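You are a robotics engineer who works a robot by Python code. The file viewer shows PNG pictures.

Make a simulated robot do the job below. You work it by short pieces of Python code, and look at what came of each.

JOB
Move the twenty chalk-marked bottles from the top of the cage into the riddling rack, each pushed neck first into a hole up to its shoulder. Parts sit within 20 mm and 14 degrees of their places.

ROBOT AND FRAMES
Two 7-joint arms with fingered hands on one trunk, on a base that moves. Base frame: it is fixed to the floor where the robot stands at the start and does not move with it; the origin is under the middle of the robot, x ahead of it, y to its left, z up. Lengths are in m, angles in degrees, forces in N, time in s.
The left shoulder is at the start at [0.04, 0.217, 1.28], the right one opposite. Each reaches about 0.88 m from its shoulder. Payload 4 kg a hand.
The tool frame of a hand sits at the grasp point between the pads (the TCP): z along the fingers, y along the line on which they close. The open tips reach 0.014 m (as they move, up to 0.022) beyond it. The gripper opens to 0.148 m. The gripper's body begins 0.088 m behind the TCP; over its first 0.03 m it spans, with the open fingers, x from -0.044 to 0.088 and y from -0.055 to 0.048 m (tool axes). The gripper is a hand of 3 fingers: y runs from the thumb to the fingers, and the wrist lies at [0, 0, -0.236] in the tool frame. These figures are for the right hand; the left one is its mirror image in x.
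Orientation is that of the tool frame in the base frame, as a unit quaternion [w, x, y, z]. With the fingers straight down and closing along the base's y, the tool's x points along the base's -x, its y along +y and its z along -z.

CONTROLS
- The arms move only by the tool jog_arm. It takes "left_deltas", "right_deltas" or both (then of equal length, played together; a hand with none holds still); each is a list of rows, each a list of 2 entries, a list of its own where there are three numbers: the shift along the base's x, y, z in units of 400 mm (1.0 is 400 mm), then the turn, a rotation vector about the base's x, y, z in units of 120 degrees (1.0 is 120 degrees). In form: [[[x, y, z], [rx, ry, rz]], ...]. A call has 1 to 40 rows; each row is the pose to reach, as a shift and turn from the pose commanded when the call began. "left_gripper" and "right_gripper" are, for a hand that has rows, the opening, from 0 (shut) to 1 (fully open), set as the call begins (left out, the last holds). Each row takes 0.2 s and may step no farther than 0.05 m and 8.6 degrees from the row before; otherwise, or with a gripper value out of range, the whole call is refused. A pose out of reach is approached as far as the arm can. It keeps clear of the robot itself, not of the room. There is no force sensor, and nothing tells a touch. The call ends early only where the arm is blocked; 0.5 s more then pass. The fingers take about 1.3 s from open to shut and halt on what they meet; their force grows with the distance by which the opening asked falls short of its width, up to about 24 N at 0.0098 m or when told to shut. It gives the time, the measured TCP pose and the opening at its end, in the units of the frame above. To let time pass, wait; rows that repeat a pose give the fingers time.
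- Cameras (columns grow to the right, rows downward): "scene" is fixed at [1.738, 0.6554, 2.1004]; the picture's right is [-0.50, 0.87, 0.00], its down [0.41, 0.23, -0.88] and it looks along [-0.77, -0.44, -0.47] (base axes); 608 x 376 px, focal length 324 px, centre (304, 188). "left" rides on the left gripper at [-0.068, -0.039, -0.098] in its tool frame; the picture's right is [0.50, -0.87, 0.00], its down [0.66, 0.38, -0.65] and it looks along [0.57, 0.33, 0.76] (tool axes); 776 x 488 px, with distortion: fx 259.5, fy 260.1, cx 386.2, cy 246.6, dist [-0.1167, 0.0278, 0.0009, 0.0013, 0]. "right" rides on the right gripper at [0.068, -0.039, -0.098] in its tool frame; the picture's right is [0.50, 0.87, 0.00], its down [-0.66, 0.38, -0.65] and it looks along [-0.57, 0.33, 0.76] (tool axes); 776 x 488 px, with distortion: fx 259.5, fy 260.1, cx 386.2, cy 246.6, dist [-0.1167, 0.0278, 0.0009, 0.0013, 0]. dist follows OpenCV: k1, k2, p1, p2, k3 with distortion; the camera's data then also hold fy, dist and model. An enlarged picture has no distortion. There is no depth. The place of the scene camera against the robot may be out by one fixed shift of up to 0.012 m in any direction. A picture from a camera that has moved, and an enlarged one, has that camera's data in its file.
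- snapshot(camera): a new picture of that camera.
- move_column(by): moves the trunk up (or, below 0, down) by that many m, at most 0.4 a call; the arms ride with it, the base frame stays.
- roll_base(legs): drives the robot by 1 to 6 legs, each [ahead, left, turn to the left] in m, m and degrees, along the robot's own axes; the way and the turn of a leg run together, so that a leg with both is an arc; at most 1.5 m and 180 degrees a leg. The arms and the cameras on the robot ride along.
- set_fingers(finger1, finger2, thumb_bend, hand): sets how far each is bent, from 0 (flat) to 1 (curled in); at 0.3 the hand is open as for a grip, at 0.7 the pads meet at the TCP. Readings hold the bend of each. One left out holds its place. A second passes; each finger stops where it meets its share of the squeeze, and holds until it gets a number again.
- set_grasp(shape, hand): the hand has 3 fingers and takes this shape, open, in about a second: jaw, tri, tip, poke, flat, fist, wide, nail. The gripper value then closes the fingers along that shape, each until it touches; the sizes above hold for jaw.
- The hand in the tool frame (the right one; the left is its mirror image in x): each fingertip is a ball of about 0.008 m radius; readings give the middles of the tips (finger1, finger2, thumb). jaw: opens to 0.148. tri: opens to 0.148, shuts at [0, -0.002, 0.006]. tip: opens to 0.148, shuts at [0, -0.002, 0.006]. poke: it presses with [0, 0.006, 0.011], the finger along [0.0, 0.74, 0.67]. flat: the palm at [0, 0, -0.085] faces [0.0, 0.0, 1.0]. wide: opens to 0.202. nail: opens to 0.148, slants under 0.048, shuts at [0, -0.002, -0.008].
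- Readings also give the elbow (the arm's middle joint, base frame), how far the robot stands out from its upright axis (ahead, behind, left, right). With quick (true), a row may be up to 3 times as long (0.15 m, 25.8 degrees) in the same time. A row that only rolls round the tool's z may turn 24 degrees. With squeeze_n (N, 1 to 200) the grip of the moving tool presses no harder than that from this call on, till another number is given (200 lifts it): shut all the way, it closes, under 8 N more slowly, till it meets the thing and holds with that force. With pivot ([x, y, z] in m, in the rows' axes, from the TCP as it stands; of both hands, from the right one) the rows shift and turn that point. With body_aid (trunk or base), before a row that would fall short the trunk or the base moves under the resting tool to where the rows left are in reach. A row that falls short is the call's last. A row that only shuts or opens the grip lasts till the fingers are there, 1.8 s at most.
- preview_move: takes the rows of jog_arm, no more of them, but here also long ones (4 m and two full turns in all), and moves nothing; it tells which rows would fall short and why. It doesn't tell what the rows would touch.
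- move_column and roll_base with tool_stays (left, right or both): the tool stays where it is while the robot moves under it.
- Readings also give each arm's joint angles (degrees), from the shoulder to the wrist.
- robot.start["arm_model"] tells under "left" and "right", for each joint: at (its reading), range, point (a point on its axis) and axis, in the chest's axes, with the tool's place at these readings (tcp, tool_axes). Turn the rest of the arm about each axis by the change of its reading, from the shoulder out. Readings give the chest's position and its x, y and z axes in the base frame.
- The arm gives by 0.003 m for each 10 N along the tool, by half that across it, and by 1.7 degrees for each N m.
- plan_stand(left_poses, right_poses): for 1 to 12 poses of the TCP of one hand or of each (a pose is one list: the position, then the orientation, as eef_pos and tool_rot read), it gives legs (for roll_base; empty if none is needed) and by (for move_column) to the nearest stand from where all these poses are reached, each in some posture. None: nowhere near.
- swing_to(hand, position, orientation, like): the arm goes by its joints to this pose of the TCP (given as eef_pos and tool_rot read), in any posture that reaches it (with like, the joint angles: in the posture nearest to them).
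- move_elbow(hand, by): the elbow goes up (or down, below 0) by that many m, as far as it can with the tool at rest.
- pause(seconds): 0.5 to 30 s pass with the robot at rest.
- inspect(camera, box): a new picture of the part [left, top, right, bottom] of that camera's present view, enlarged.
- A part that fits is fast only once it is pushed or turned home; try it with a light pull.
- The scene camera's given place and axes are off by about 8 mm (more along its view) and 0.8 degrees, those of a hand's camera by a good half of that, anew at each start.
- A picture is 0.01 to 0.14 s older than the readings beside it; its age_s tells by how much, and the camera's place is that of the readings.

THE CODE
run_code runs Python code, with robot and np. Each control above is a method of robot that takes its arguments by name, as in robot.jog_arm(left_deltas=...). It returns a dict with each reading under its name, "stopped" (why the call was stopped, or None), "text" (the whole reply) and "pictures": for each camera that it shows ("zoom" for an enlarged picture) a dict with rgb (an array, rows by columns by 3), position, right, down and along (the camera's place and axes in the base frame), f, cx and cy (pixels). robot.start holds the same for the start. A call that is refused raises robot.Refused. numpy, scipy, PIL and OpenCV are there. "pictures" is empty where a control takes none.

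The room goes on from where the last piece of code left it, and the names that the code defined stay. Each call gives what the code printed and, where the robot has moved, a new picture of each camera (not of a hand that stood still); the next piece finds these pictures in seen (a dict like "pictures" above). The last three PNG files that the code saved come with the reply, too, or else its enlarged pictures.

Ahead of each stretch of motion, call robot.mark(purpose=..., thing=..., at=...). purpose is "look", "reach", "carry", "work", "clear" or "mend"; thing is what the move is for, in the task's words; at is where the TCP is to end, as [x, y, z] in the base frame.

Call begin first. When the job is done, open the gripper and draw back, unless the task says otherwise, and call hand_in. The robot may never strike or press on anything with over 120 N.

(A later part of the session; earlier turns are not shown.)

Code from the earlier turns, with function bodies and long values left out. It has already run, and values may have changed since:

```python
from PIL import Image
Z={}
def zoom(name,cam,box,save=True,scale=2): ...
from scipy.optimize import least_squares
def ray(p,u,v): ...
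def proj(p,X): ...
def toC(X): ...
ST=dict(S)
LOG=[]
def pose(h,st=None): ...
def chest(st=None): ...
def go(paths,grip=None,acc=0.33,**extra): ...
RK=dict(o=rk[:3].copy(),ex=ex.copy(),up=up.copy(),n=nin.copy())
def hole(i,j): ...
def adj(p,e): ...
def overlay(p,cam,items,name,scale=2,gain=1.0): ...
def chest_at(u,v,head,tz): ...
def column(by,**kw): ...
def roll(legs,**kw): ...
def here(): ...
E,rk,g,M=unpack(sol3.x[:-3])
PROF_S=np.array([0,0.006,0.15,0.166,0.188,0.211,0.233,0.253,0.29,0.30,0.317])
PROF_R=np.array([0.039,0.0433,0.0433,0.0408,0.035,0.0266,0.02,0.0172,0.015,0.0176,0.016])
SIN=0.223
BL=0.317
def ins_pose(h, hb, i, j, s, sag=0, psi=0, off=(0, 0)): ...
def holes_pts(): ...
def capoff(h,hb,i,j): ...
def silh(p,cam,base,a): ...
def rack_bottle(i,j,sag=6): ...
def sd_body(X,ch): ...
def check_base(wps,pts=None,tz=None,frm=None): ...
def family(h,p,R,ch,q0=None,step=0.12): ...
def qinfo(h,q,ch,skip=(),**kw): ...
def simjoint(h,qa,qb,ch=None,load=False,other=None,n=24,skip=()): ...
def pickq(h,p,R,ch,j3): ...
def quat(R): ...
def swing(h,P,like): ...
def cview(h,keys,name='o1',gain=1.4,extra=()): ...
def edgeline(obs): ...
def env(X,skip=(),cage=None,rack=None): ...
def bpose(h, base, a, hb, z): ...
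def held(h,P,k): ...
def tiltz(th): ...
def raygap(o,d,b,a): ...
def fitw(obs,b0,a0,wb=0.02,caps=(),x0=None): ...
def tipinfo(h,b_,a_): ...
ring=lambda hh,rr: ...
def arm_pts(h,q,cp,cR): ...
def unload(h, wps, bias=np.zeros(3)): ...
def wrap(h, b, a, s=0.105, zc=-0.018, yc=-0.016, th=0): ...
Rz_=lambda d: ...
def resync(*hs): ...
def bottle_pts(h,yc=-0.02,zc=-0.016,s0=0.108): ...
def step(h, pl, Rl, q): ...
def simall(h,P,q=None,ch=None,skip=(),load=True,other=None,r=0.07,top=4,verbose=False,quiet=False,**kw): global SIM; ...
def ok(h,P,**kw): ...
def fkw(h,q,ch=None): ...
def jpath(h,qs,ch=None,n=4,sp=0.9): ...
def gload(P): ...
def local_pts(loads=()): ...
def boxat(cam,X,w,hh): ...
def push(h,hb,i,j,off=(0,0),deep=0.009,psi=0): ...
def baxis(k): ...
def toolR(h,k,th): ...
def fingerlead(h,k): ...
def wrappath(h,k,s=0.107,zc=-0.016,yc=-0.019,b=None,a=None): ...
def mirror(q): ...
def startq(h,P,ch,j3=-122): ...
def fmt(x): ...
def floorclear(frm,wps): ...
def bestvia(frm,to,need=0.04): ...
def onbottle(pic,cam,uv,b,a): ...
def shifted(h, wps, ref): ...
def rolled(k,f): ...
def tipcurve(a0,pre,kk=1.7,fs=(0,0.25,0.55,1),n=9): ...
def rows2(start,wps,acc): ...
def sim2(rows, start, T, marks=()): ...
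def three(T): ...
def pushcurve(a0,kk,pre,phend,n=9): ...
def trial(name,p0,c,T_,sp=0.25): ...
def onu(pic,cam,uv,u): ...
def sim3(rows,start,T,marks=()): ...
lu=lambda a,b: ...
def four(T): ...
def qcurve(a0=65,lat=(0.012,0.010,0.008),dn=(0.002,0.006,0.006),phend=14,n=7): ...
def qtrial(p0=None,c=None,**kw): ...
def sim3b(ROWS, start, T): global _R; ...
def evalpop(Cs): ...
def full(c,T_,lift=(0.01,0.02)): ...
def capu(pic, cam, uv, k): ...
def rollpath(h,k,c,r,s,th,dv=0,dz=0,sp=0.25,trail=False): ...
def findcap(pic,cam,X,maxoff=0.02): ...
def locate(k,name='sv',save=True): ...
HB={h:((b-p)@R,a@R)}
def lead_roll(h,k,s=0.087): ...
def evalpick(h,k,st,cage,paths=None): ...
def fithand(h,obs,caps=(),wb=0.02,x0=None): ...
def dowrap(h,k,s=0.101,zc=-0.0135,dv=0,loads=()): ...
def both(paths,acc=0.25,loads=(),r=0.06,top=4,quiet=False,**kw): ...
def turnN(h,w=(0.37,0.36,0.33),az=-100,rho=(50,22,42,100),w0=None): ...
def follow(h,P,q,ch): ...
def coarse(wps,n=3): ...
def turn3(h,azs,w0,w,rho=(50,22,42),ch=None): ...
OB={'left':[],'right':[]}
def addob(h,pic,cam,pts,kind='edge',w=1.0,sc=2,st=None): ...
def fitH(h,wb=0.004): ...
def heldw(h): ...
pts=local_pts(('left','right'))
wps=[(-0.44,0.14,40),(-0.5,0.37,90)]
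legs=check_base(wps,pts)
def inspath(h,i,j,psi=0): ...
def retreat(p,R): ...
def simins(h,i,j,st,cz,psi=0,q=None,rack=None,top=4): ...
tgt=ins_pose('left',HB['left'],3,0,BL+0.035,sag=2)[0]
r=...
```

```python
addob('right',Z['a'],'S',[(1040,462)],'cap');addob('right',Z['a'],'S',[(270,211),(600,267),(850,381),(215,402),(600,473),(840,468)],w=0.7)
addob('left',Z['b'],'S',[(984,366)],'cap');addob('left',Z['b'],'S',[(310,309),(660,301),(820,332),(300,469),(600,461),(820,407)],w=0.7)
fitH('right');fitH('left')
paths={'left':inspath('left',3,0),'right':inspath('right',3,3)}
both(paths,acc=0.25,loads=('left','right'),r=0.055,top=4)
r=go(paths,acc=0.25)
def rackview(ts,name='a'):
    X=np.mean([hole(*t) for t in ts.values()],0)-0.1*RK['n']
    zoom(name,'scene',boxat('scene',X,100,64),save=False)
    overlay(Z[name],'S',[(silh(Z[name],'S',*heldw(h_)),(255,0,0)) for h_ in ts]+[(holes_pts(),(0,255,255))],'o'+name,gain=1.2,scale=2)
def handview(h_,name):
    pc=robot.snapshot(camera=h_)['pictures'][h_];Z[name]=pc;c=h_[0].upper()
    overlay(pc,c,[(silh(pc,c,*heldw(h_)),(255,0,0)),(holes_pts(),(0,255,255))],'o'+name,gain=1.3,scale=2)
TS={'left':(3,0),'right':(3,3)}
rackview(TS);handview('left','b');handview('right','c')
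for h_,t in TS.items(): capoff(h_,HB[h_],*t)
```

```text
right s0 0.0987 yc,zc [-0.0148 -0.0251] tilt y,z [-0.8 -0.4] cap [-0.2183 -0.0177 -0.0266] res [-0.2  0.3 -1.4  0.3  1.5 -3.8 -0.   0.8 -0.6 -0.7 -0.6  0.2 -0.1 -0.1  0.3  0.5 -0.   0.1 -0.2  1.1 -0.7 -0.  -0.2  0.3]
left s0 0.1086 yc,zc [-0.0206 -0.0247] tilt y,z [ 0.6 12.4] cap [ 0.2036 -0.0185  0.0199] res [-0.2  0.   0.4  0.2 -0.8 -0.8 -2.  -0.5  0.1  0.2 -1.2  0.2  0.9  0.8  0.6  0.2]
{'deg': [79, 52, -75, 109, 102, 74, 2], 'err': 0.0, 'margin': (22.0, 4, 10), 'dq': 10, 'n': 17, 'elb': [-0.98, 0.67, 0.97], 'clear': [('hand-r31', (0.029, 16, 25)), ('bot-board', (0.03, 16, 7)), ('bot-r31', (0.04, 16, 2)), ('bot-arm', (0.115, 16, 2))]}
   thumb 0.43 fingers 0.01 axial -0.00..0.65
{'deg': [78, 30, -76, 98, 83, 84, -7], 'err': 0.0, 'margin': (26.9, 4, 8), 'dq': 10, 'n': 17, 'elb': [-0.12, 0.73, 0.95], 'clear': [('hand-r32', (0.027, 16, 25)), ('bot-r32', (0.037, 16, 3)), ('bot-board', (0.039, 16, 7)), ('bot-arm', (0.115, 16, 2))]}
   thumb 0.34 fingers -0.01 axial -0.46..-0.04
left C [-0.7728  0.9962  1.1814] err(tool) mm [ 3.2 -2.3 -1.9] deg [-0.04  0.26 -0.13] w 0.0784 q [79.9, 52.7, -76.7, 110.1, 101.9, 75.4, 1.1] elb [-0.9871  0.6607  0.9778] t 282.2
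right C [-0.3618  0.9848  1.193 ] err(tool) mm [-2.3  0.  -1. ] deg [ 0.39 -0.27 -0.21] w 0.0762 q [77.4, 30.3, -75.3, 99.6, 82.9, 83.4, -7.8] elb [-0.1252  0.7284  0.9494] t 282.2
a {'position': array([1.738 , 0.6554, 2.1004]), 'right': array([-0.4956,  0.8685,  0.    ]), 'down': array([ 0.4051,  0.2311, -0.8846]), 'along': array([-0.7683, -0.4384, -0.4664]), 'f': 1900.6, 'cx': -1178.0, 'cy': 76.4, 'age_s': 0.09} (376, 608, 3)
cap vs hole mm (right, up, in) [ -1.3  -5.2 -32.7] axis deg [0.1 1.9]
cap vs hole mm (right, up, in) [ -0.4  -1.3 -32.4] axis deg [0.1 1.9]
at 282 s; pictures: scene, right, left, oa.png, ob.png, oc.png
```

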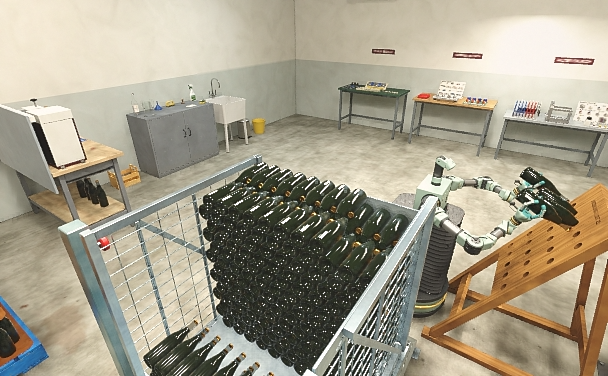

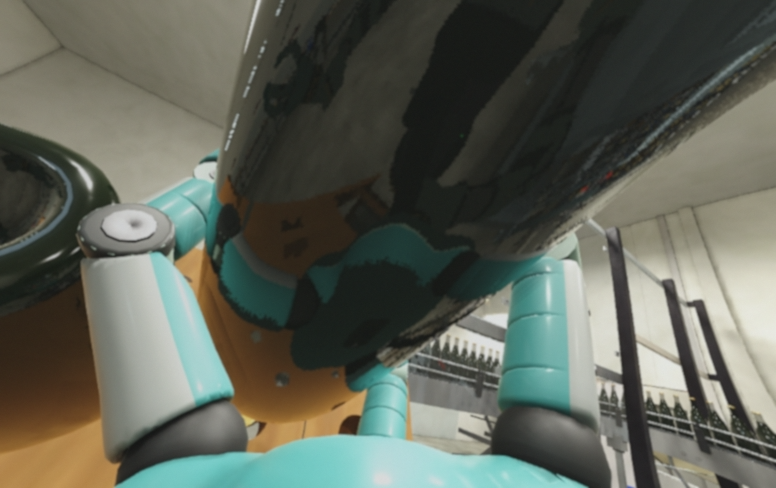

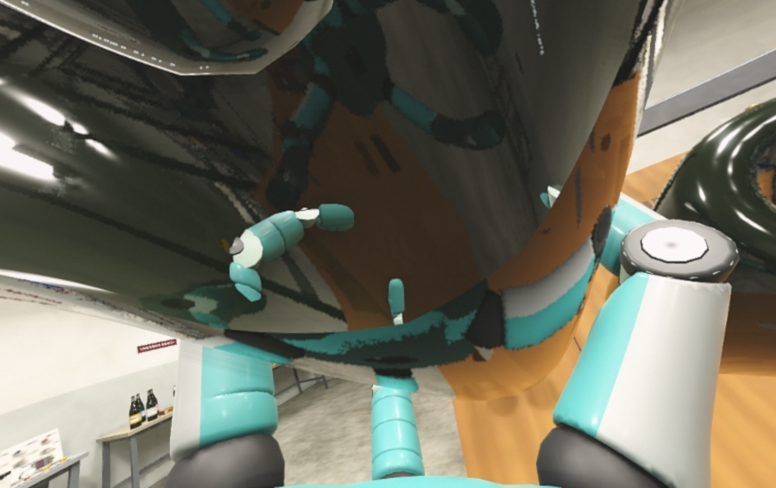

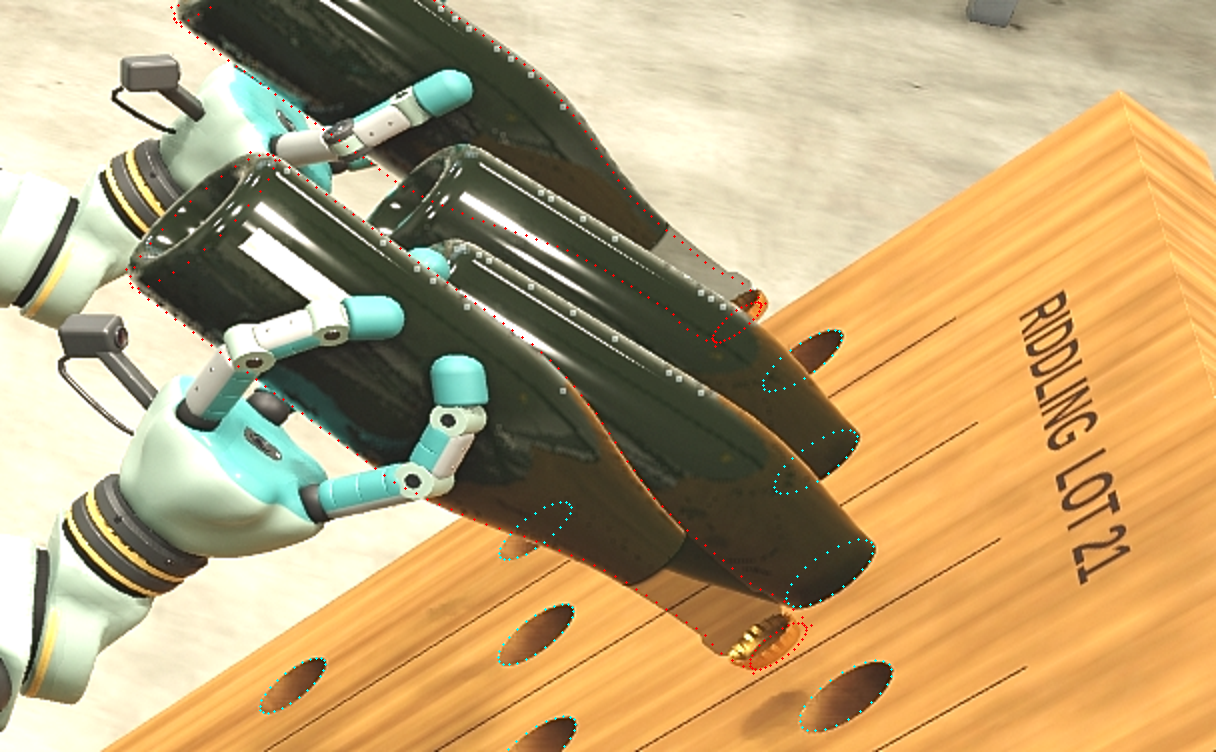

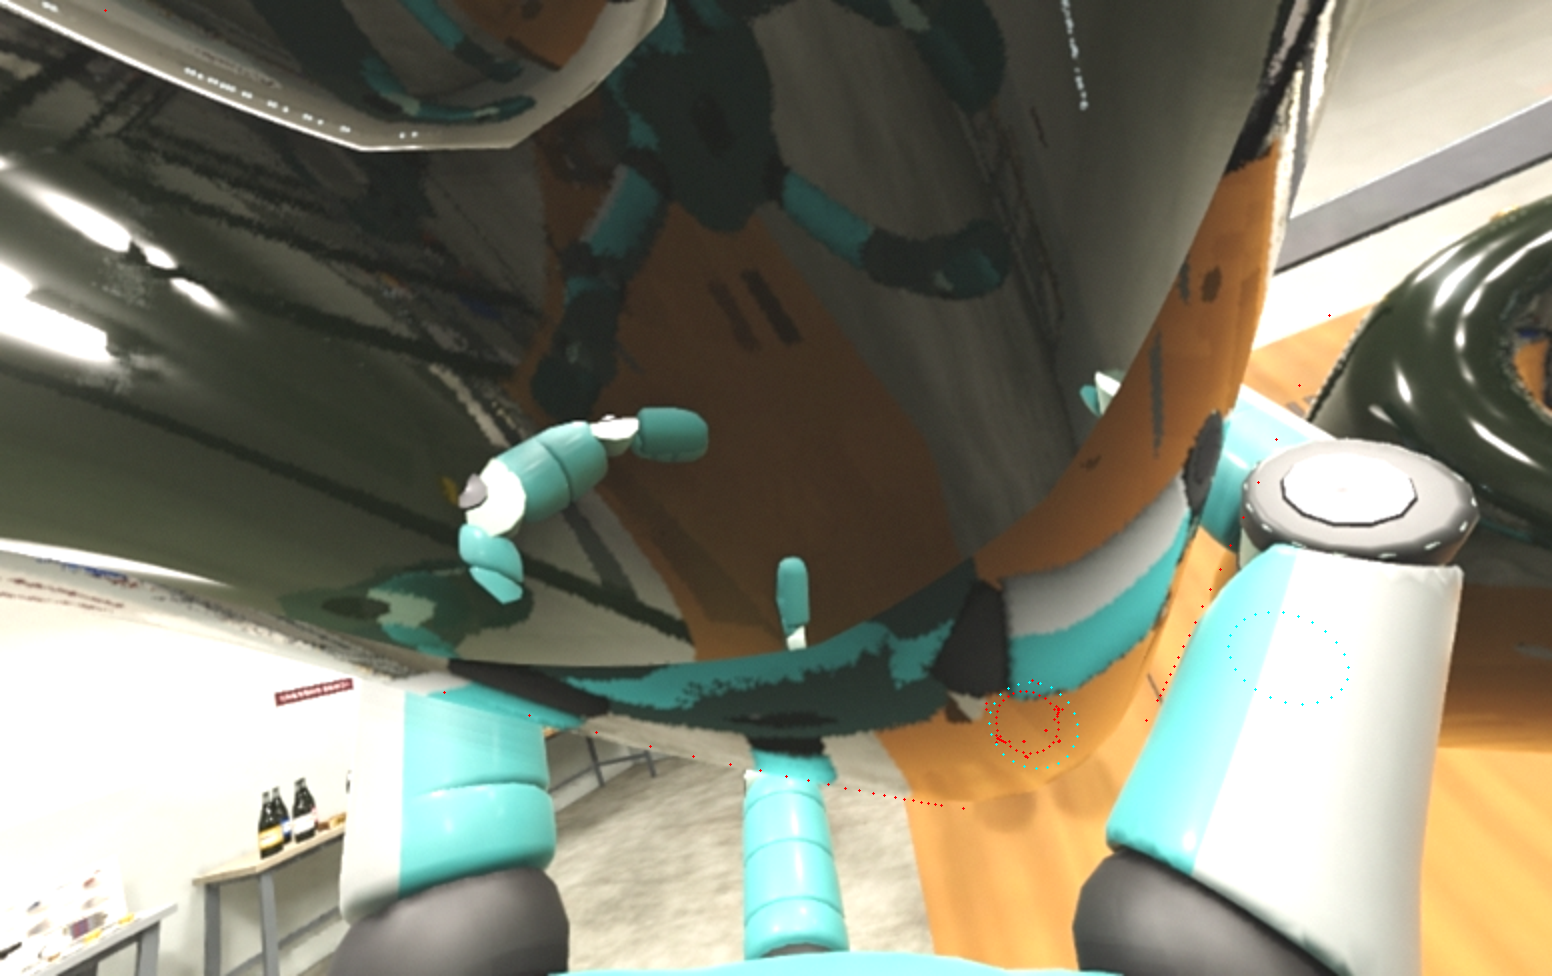

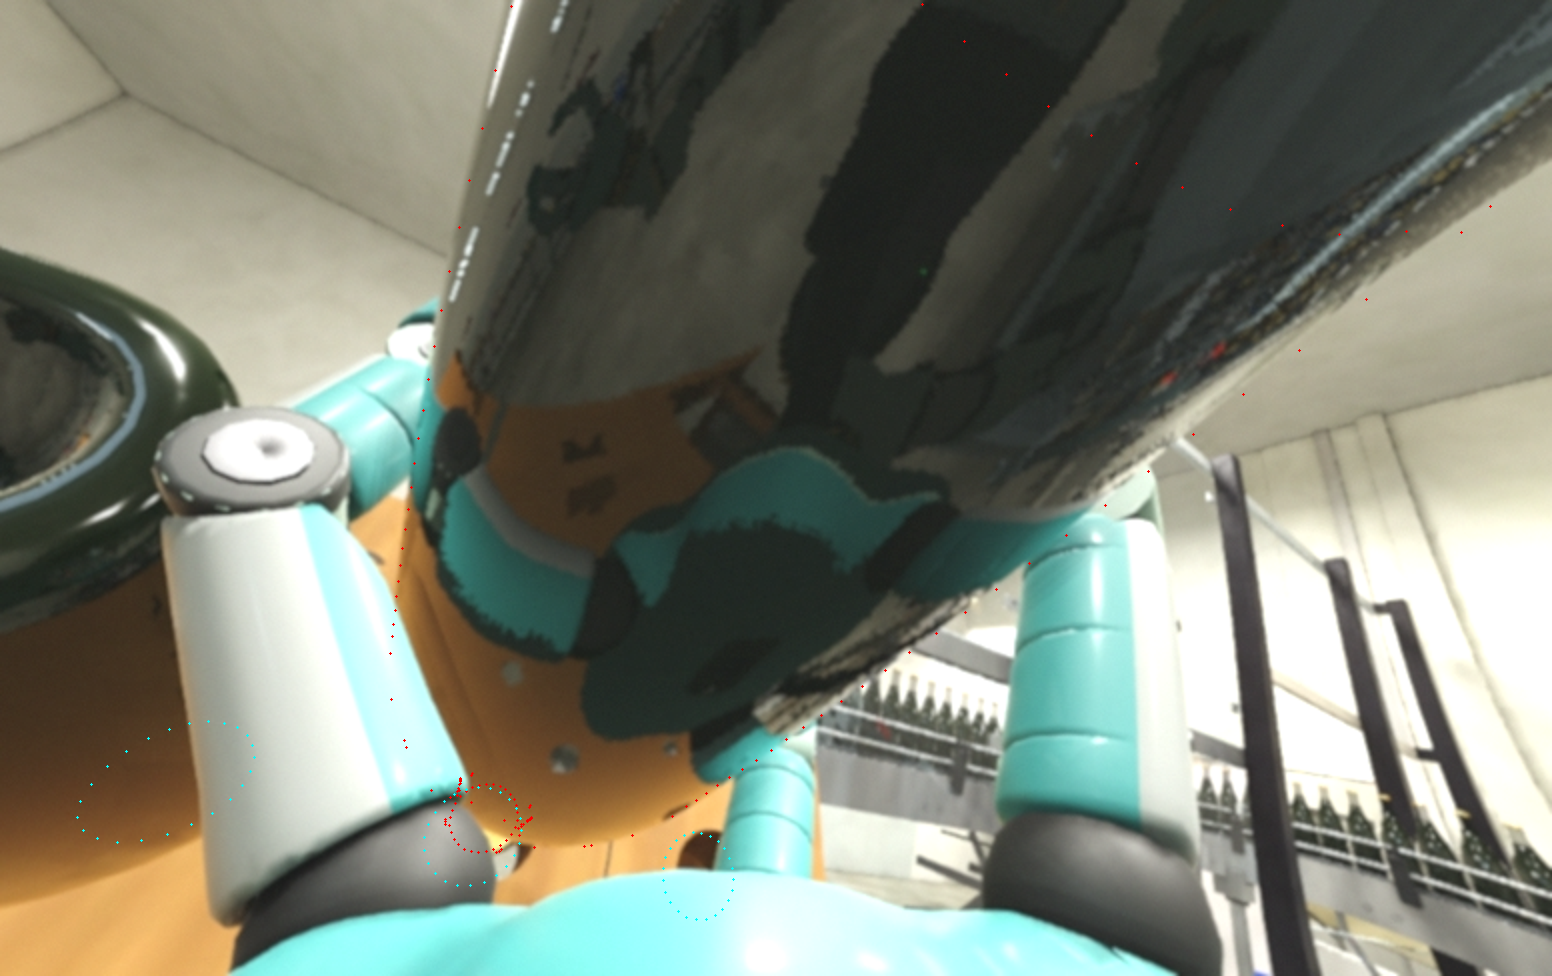

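```python
zoom('c2','right',[200,385,380,470],save=False)
edge=np.vstack([RK['o']+RK['ex']*sx+RK['up']*t for sx in(-0.325,0.325) for t in np.linspace(0,0.8,80)])
overlay(Z['c2'],'R',[(silh(Z['c2'],'R',*heldw('right')),(255,0,0)),(holes_pts(),(0,255,255)),(edge,(0,0,255))],'oc',gain=1.3,scale=2)
pc=Z['b'];overlay(pc,'L',[(silh(pc,'L',*rack_bottle(3,1)),(255,0,0)),(holes_pts(),(0,255,255)),(edge,(0,0,255))],'ob',gain=1.3,scale=2)
pc=Z['c'];overlay(pc,'R',[(silh(pc,'R',*rack_bottle(3,2)),(255,0,0)),(holes_pts(),(0,255,255)),(edge,(0,0,255))],'oa',gain=1.3,scale=2)
print(RK,E)
```

```text
c2 {'position': array([-0.3423,  0.9048,  1.1377]), 'right': array([ 0.8252, -0.5102,  0.2423]), 'down': array([ 0.4082,  0.2424, -0.8802]), 'along': array([0.3903, 0.8252, 0.4082]), 'f': 983.6, 'cx': 800.7, 'cy': -503.6, 'age_s': 0.023} (487, 776, 3)
{'o': array([-0.4351,  0.9859,  0.6371]), 'ex': array([ 0.9977, -0.0679,  0.    ]), 'up': array([0.034 , 0.4996, 0.8656]), 'n': array([ 0.0587,  0.8636, -0.5008])} {'S': array([-0.0007, -0.0002,  0.0064,  0.0096, -0.0055, -0.0028]), 'L': array([-0.0062, -0.0029,  0.007 , -0.002 , -0.0018, -0.0045]), 'R': array([ 0.0074, -0.0003,  0.0028, -0.001 ,  0.0057, -0.002 ])}
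at 282 s; pictures: oc.png, ob.png, oa.png
```

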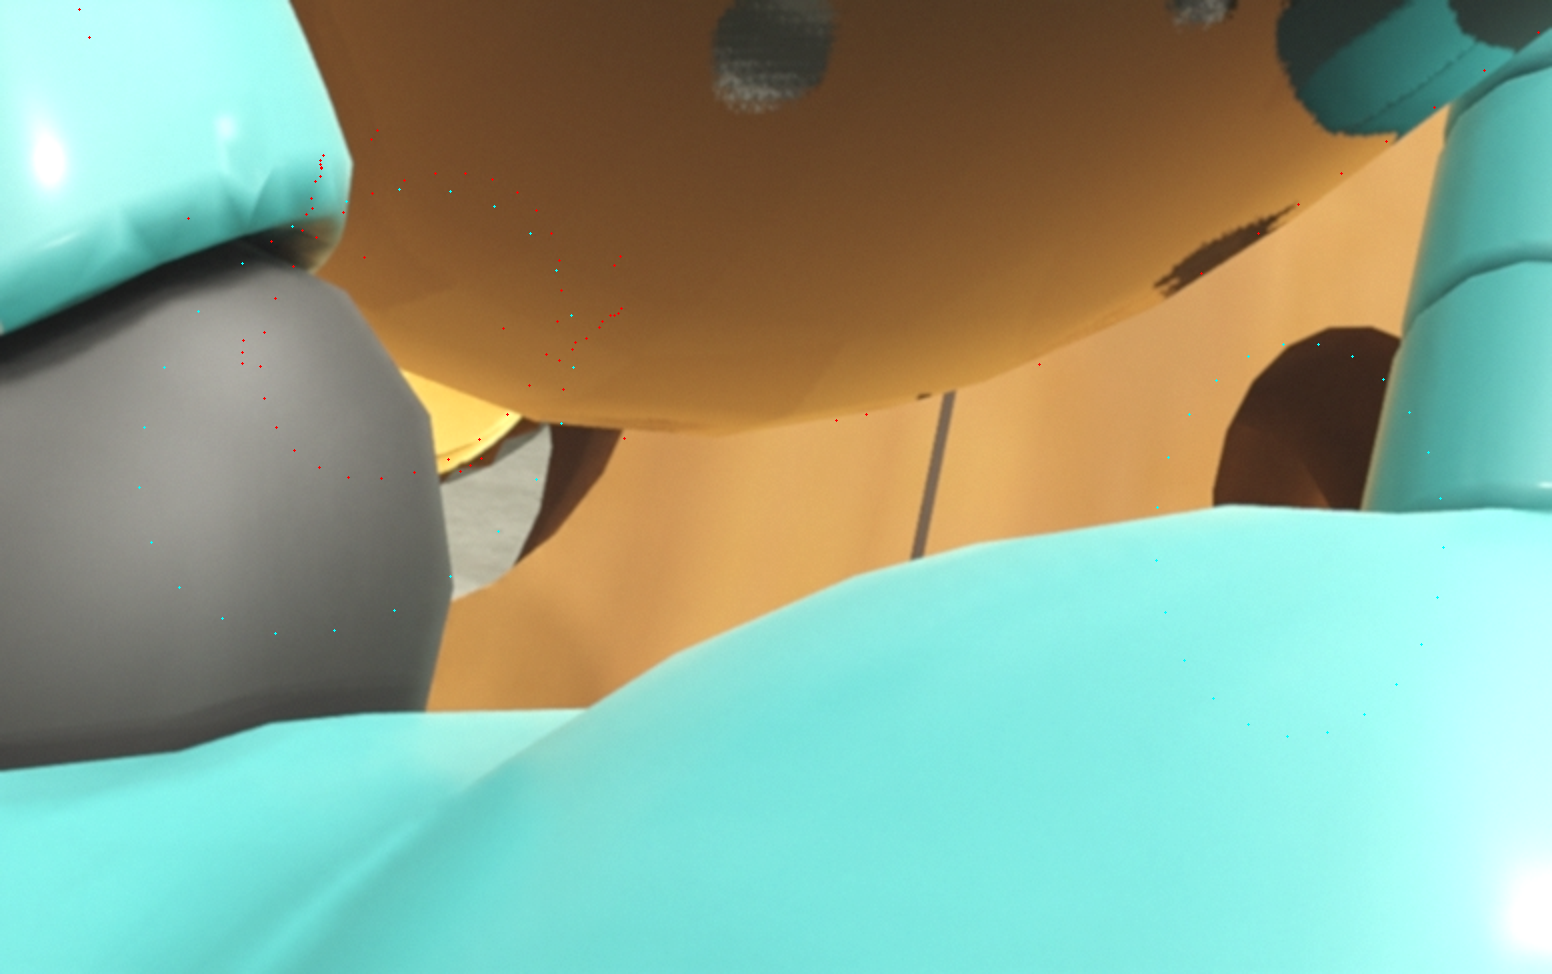

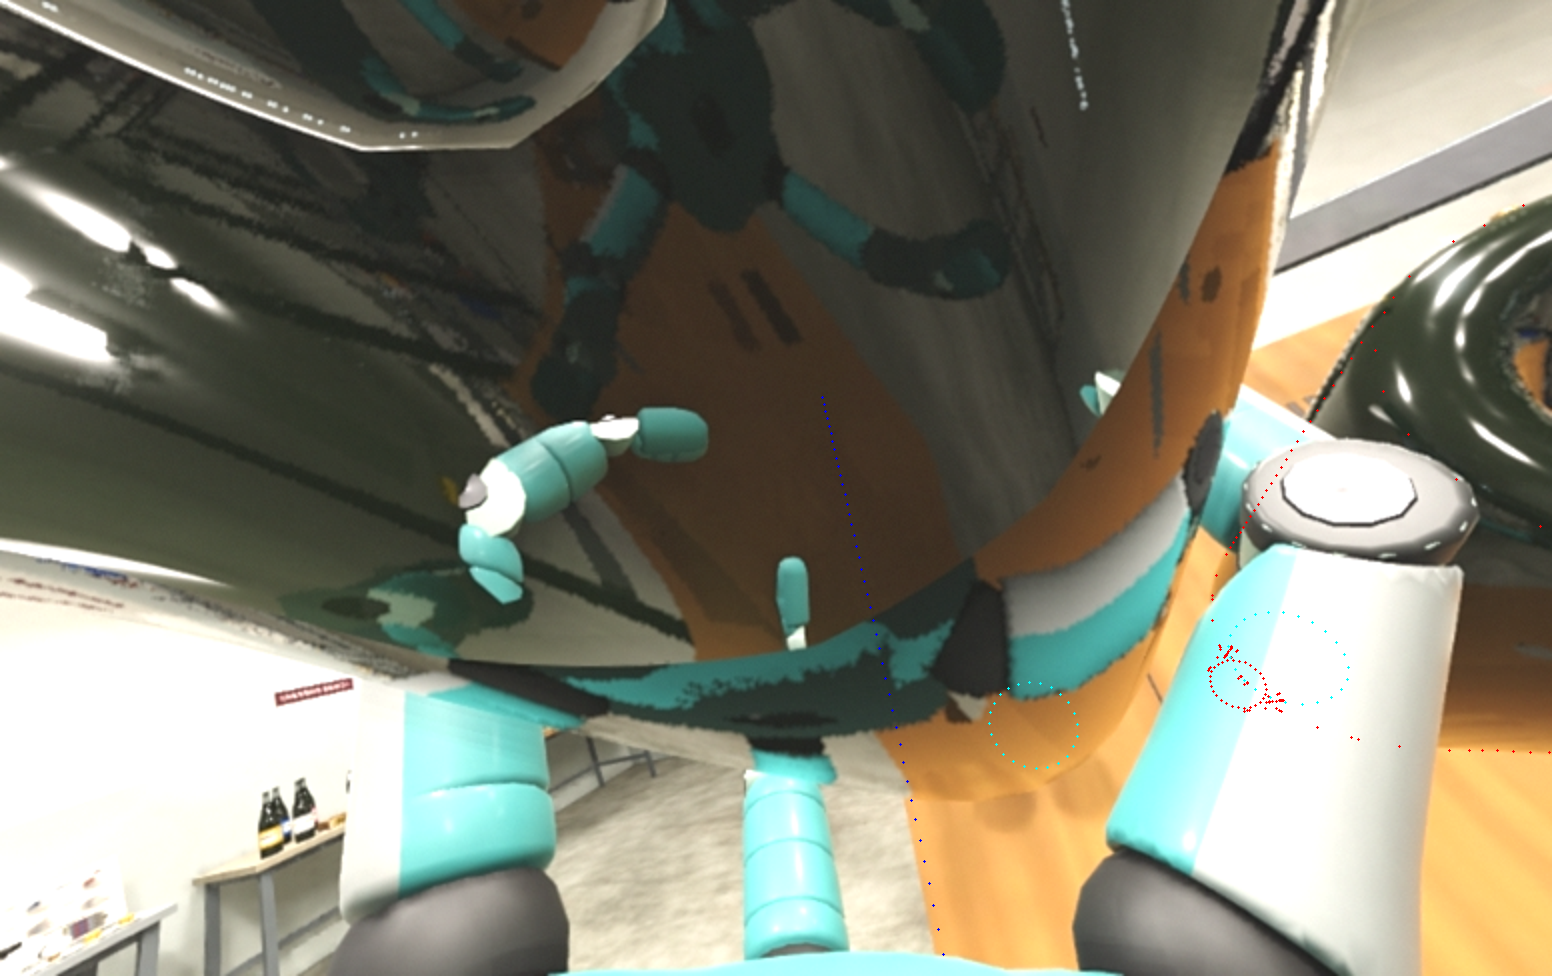

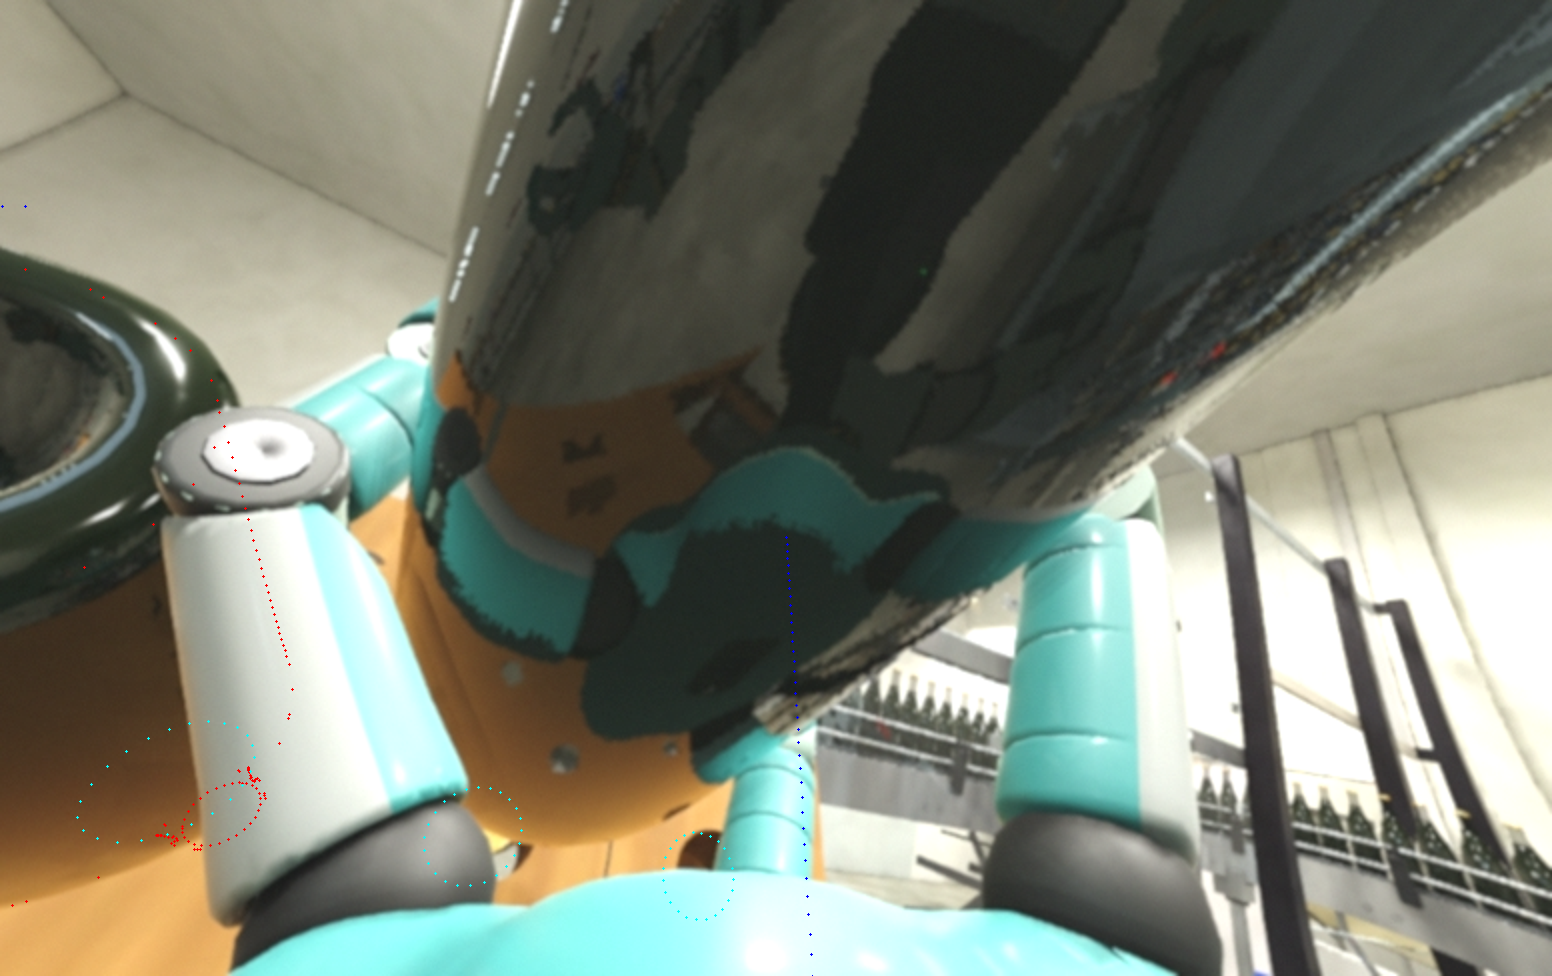

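```python
for h_,n_ in(('left','a'),('right','b')):
    b_,a_=heldw(h_);zoom(n_,'scene',boxat('scene',b_+0.29*a_,50,32),save=False)
    pc=dict(Z[n_]);overlay(pc,'S',[(silh(pc,'S',b_,a_),(255,0,0)),(holes_pts(),(0,255,255))],'o'+n_,gain=1.1,scale=4)
    im=Image.open('o'+n_+'.png');u,v=proj(adj(pc,E['S']),b_+0.29*a_)[0]*4;im.crop((int(u-400),int(v-300),int(u+400),int(v+300))).save('o'+n_+'.png');print(int(u-400),int(v-300))
```

```text
a {'position': array([1.738 , 0.6554, 2.1004]), 'right': array([-0.4956,  0.8685,  0.    ]), 'down': array([ 0.4051,  0.2311, -0.8846]), 'along': array([-0.7683, -0.4384, -0.4664]), 'f': 3801.3, 'cx': -2739.2, 'cy': 58.8, 'age_s': 0.09} (376, 608, 3)
847 493
b {'position': array([1.738 , 0.6554, 2.1004]), 'right': array([-0.4956,  0.8685,  0.    ]), 'down': array([ 0.4051,  0.2311, -0.8846]), 'along': array([-0.7683, -0.4384, -0.4664]), 'f': 3801.3, 'cx': -2774.5, 'cy': -258.5, 'age_s': 0.09} (376, 608, 3)
845 497
at 282 s; pictures: oa.png, ob.png
```

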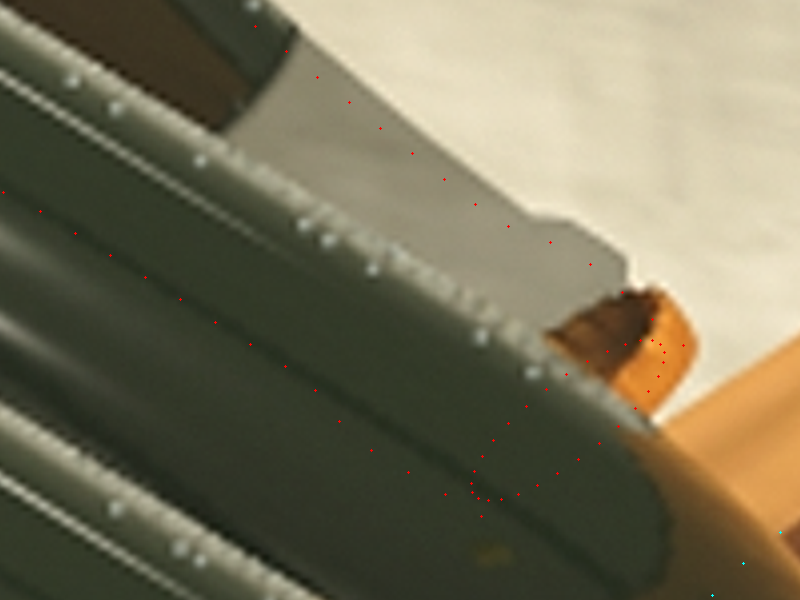

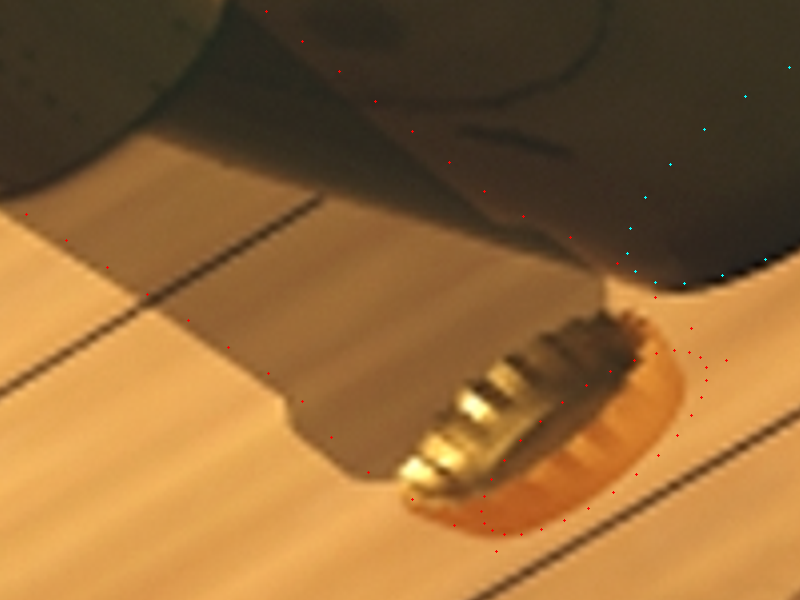

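```python
def planeoff(pic,cam,pairs,X,sc=2):
    # shift (ex, up) on the board that takes the drawn point to the seen one
    c=adj(pic,E[cam]);o=[]
    for a,b in pairs:
        Y=[]
        for uv in(a,b):
            o_,d=ray(c,uv[0]/sc,uv[1]/sc);Y.append(o_+d*((X-o_)@RK['n'])/(d@RK['n']))
        o.append([(Y[1]-Y[0])@RK['ex'],(Y[1]-Y[0])@RK['up']])
    return np.round(1000*np.array(o),1)
print('right cam',planeoff(Z['c2'],'R',[((561,423),(622,432)),((450,577),(500,582)),((1168,457),(1215,470)),((1318,344),(1350,327))],hole(3,3)))
print('left cam',planeoff(Z['b'] if False else seen['left'],'L',[((943,954),(935,954)),((917,830),(911,830))],hole(3,0)))
c=adj(Z['b'],E['S']);X=hole(3,3)
for n_ in('ex','up','n'): print(n_,np.round(4*(proj(c,X+0.001*RK[n_])-proj(c,X))[0],2))
```

```text
right cam [[ 7.5 -0. ]
 [ 5.6  0.1]
 [ 7.3 -0.7]
 [ 5.1  3. ]]
left cam [[-4.   0.3]
 [-3.3  0.5]]
ex [0.53 4.13]
up [ 8.16 -4.68]
n [7.55 5.92]
at 282 s; pictures: none, as the robot has not moved
```

```python
OFF={'left':(-0.003,-0.003),'right':(0.0055,0.002)}
paths={h_:push(h_,HB[h_],*TS[h_],OFF[h_],deep=0.011) for h_ in TS}
both(paths,acc=0.15,loads=(),r=0.055,top=3)
robot.mark(purpose='work',thing='bottles 3 and 4 into the rack',at=[float(x) for x in paths['left'][-1][0]])
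r=go(paths,acc=0.15)
def seatview(ts,name='a'):
    X=np.mean([hole(*t) for t in ts.values()],0)-0.1*RK['n']
    zoom(name,'scene',boxat('scene',X,100,64),save=False)
    overlay(Z[name],'S',[(silh(Z[name],'S',*rack_bottle(*t)),(255,0,0)) for t in ts.values()]+[(holes_pts(),(0,255,255))],'o'+name,gain=1.2,scale=2)
seatview(TS)
for h_,t in TS.items(): capoff(h_,HB[h_],*t)
print(SIN,BL-SIN)
```

```text
{'deg': [78, 36, -82, 71, 84, 73, 30], 'err': 0.0, 'margin': (36.6, 4, 0), 'dq': 4, 'n': 15, 'elb': [-0.91, 0.73, 0.95], 'clear': [('hand-r31', (0.02, 3, 25)), ('hand-board', (0.031, 14, 5)), ('arm-board', (0.071, 14, 9))]}
{'deg': [78, 15, -83, 53, 68, 88, 26], 'err': 0.0, 'margin': (38.3, 2, 14), 'dq': 5, 'n': 15, 'elb': [-0.22, 0.76, 0.94], 'clear': [('hand-r32', (0.016, 3, 25)), ('arm-board', (0.034, 14, 9)), ('hand-board', (0.035, 14, 33))]}
left C [-0.7719  1.1015  1.1313] err(tool) mm [-18.2  -5.3   2. ] deg [ 0.15  0.82 -1.58] w 0.077 q [78.0, 38.2, -80.1, 75.6, 87.2, 70.4, 27.9] elb [-0.9182  0.7184  0.9501] t 285.7
right C [-0.3556  1.0924  1.1331] err(tool) mm [11.4 -0.  -0.6] deg [ 0.11 -0.19  0.2 ] w 0.0763 q [78.2, 16.0, -82.6, 55.7, 69.5, 87.0, 23.9] elb [-0.2083  0.7542  0.9388] t 285.7
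a {'position': array([1.738 , 0.6554, 2.1004]), 'right': array([-0.4956,  0.8685,  0.    ]), 'down': array([ 0.4051,  0.2311, -0.8846]), 'along': array([-0.7683, -0.4384, -0.4664]), 'f': 1900.6, 'cx': -1178.0, 'cy': 76.4, 'age_s': 0.052} (376, 608, 3)
cap vs hole mm (right, up, in) [ 4.6  9.6 83.4] axis deg [1.5 3.4]
cap vs hole mm (right, up, in) [ 3.6  9.1 91. ] axis deg [-0.4  4.1]
0.223 0.094
at 286 s; pictures: scene, right, left, oa.png
```

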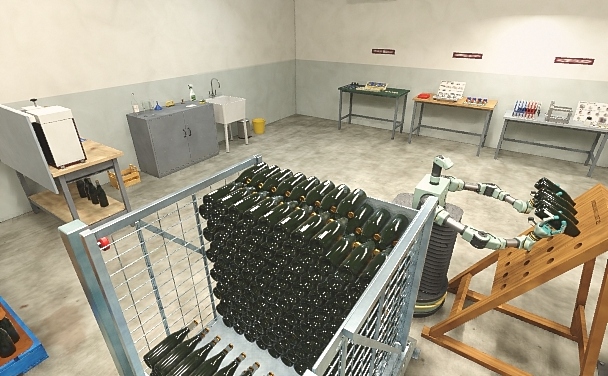

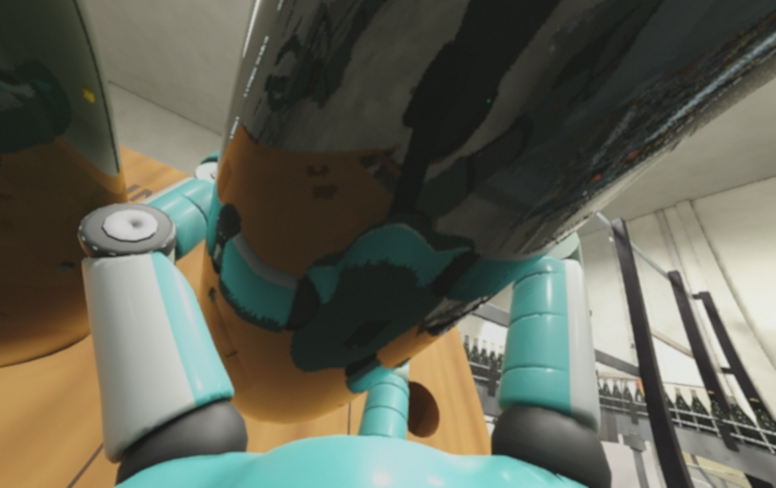

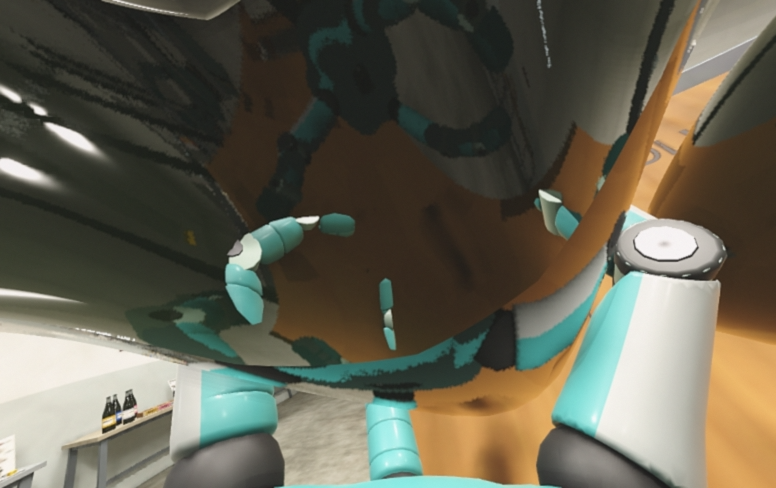

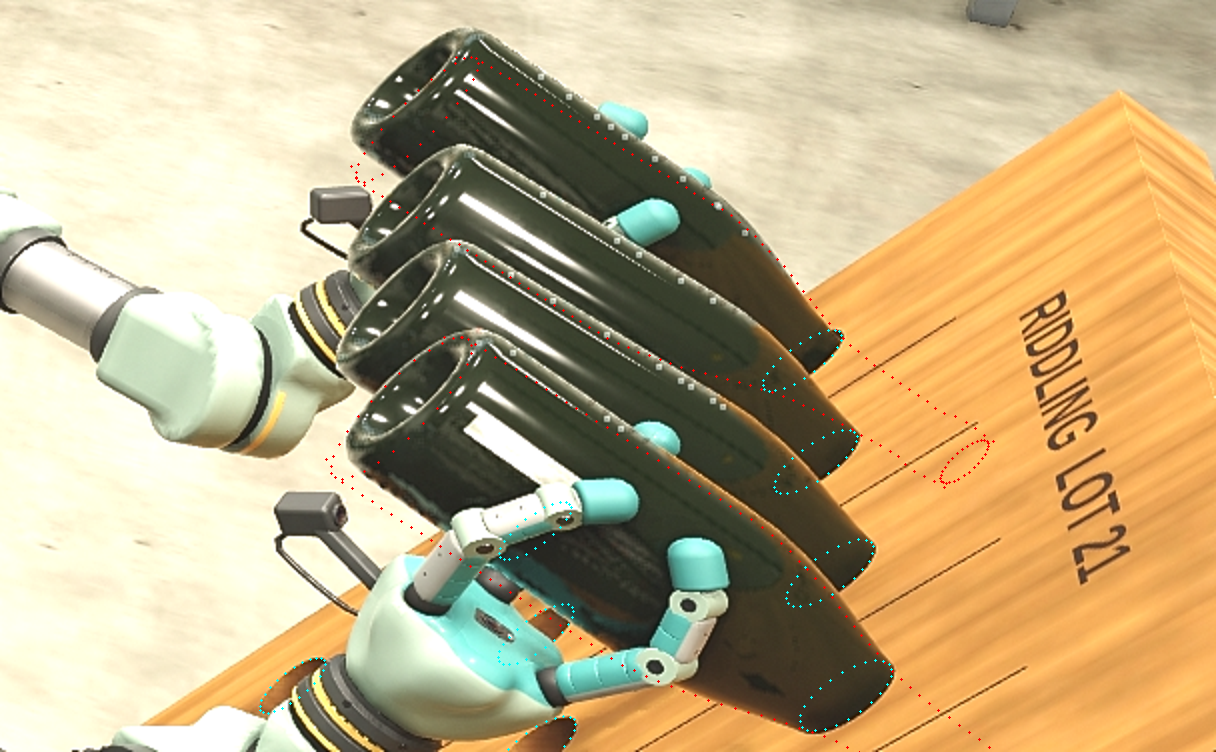

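```python
for L in LOG[-3:]:
    print(L['clock'],L['robot x, y, heading'],L['chest position'],L['chest axes'],L['left_eef_pos'],L['right_eef_pos'],L['left_fingertips'],L['right_fingertips'])
print(LOG[-1]['text'][:1500])
for h_ in TS:
    q=np.radians(ST[h_+'_joint angles']);print(h_,np.round(1000*(fkw(h_,q)[0]-pose(h_)[0])@pose(h_)[1],1),np.round(1000*(fkw(h_,np.radians(LOG[-2][h_+'_joint angles']),chest(LOG[-2]))[0]-pose(h_,LOG[-2])[0])@pose(h_)[1],1))
```

```text
278.0 [-0.4786, 0.4031, 85.3] [-0.4769, 0.4107, 1.0101] [[0.0846, 0.9964, -0.006], [-0.9964, 0.0846, 0.0005], [0.001, 0.006, 1.0]] [-0.6554, 0.7942, 1.579] [-0.1543, 0.7593, 1.5565] [[-0.0241, 0.0167, 0.0043], [0.0283, 0.0245, 0.0046], [-0.0001, -0.0704, 0.0024]] [[0.019, 0.0242, 0.0026], [-0.0195, 0.0235, 0.0025], [0.0001, -0.0649, 0.0042]]
282.2 [-0.4786, 0.4031, 85.3] [-0.4786, 0.4122, 1.0112] [[0.0846, 0.9964, -0.0088], [-0.9964, 0.0846, -0.0011], [-0.0003, 0.0089, 1.0]] [-0.7037, 1.0462, 1.1814] [-0.2944, 1.007, 1.193] [[-0.0231, 0.0172, 0.0028], [0.0301, 0.0231, 0.0046], [0.0002, -0.0692, 0.0029]] [[0.0175, 0.0244, 0.0019], [-0.0195, 0.0235, 0.0025], [-0.0003, -0.0643, 0.0048]]
285.7 [-0.4786, 0.4027, 85.3] [-0.4783, 0.4016, 1.0094] [[0.0846, 0.9964, 0.0021], [-0.9964, 0.0846, 0.0005], [0.0004, -0.0021, 1.0]] [-0.6957, 1.1512, 1.1313] [-0.2809, 1.1139, 1.1331] [[-0.0215, 0.0187, 0.0014], [0.0207, 0.0257, 0.0018], [-0.0004, -0.0651, 0.0046]] [[0.0184, 0.0246, 0.0025], [-0.0175, 0.0254, 0.001], [-0.0003, -0.0643, 0.0048]]
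clock: 285.7
left_eef_pos: [-0.6957, 1.1512, 1.1313]
left_tool_rot: [0.701, -0.231, 0.241, 0.631]
left_gripper_width: 0.077
left_shape: jaw
left_bend: [0.61, 0.59, 0.44]
left_fingertips: [[-0.0215, 0.0187, 0.0014], [0.0207, 0.0257, 0.0018], [-0.0004, -0.0651, 0.0046]]
left_joint angles: [78.0, 38.2, -80.1, 75.6, 87.2, 70.4, 27.9]
left_elbow: [-0.8675, 0.7788, 0.9501]
right_eef_pos: [-0.2809, 1.1139, 1.1331]
right_tool_rot: [-0.663, 0.163, 0.15, 0.715]
right_gripper_width: 0.0763
right_shape: jaw
right_bend: [0.6, 0.6, 0.44]
right_fingertips: [[0.0184, 0.0246, 0.0025], [-0.0175, 0.0254, 0.001], [-0.0003, -0.0643, 0.0048]]
right_joint angles: [78.2, 16.0, -82.6, 55.7, 69.5, 87.0, 23.9]
right_elbow: [-0.1568, 0.7666, 0.9388]
left joints allow a turn about the tool's z of: [200.0, -140.0]
right joints allow a turn about the tool's z of: [150.0, -250.0]
trunk travel left (down, up): [-0.18, 0.325]
robot x, y, heading: [-0.4786, 0.4027, 85.3]
stands out: [0.767, 0.276, 0.491, 0.362]
chest position: [-0.4783, 0.4016, 1.0094]
chest axes: [[0.0846, 0.9964, 0.0021], [-0.9964, 0.0846, 0.0005], [0.0004, -0.0021, 1.0]]
left [-5.2 -0.2 -1.3] [-6.4  0.6 -1. ]
right [ 5.2 -1.6  1.2] [ 7.1 -2.1  0.7]
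at 286 s; pictures: none, as the robot has not moved
```

```python
zoom('a','scene',boxat('scene',hole(3,0)-0.09*RK['n'],64,44),save=False)
overlay(Z['a'],'S',[(silh(Z['a'],'S',*heldw('left')),(255,0,0)),(silh(Z['a'],'S',*rack_bottle(3,0)),(0,0,255)),(silh(Z['a'],'S',*rack_bottle(3,1)),(255,0,255)),(holes_pts(),(0,255,255))],'oa',gain=1.2,scale=2)
print(PROF_S,PROF_R)
```

```text
a {'position': array([1.738 , 0.6554, 2.1004]), 'right': array([-0.4956,  0.8685,  0.    ]), 'down': array([ 0.4051,  0.2311, -0.8846]), 'along': array([-0.7683, -0.4384, -0.4664]), 'f': 2764.6, 'cx': -1883.6, 'cy': 119.6, 'age_s': 0.052} (376, 608, 3)
[0.    0.006 0.15  0.166 0.188 0.211 0.233 0.253 0.29  0.3   0.317] [0.039  0.0433 0.0433 0.0408 0.035  0.0266 0.02   0.0172 0.015  0.0176 0.016 ]
at 286 s; pictures: oa.png
```

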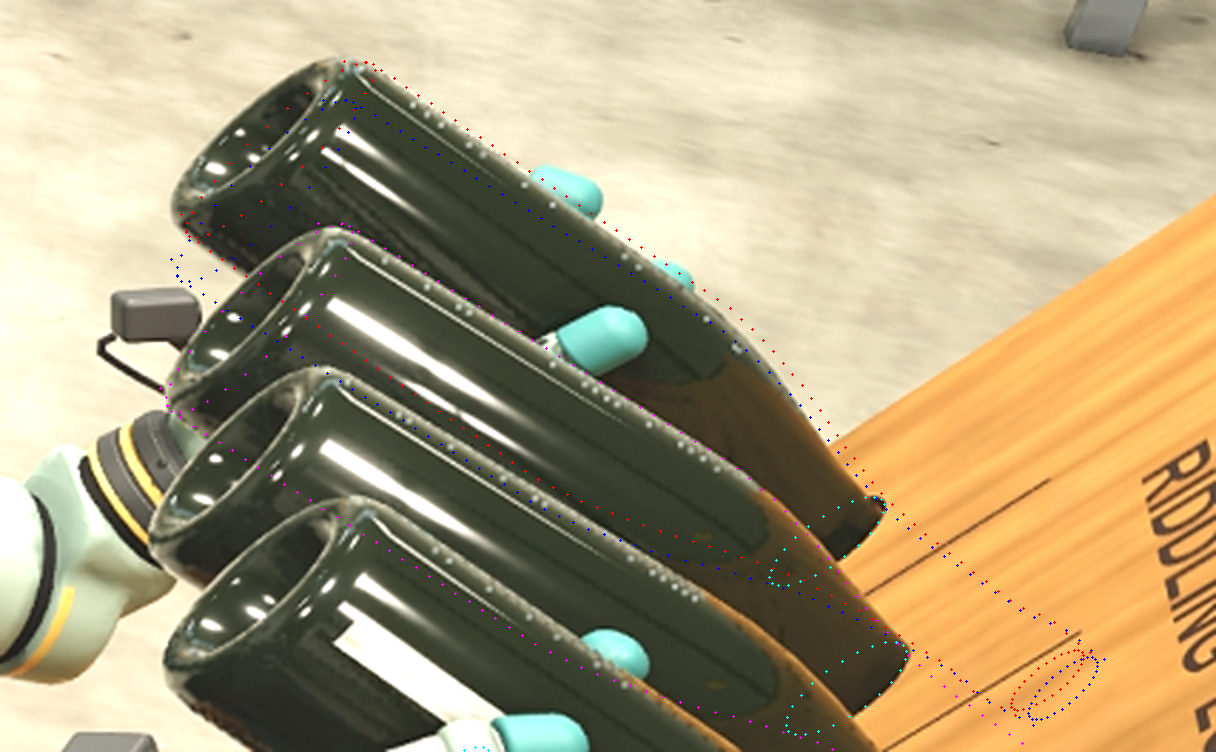

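```python
p,R=pose('left')
robot.mark(purpose='work',thing='bottle 3 into the rack',at=[float(x) for x in p+0.008*RK['n']])
r=go({'left':[(p+0.004*RK['up']+0.003*RK['ex'],R,0.1)]},acc=0.15)
for h_,t in TS.items(): capoff(h_,HB[h_],*t)
print(ST['chest position'])
zoom('a','scene',boxat('scene',hole(3,0)-0.09*RK['n'],64,44),save=False)
overlay(Z['a'],'S',[(silh(Z['a'],'S',*heldw('left')),(255,0,0)),(silh(Z['a'],'S',*rack_bottle(3,0)),(0,0,255)),(holes_pts(),(0,255,255))],'oa',gain=1.2,scale=2)
```

```text
left C [-0.7698  1.105   1.1323] err(tool) mm [-15.6  -4.3   0.9] deg [ 0.03  1.18 -1.29] w 0.076 q [78.3, 37.9, -80.1, 75.2, 87.7, 69.7, 27.8] elb [-0.9146  0.7191  0.9538] t 286.5
cap vs hole mm (right, up, in) [ 5.7 11.  85.9] axis deg [1.1 3.1]
cap vs hole mm (right, up, in) [ 2.4  9.3 93.2] axis deg [-0.4  3.8]
[-0.4788, 0.4017, 1.0093]
a {'position': array([1.738 , 0.6554, 2.1004]), 'right': array([-0.4956,  0.8685,  0.    ]), 'down': array([ 0.4051,  0.2311, -0.8846]), 'along': array([-0.7683, -0.4384, -0.4664]), 'f': 2764.6, 'cx': -1883.6, 'cy': 119.6, 'age_s': 0.068} (376, 608, 3)
at 286 s; pictures: scene, oa.png
```

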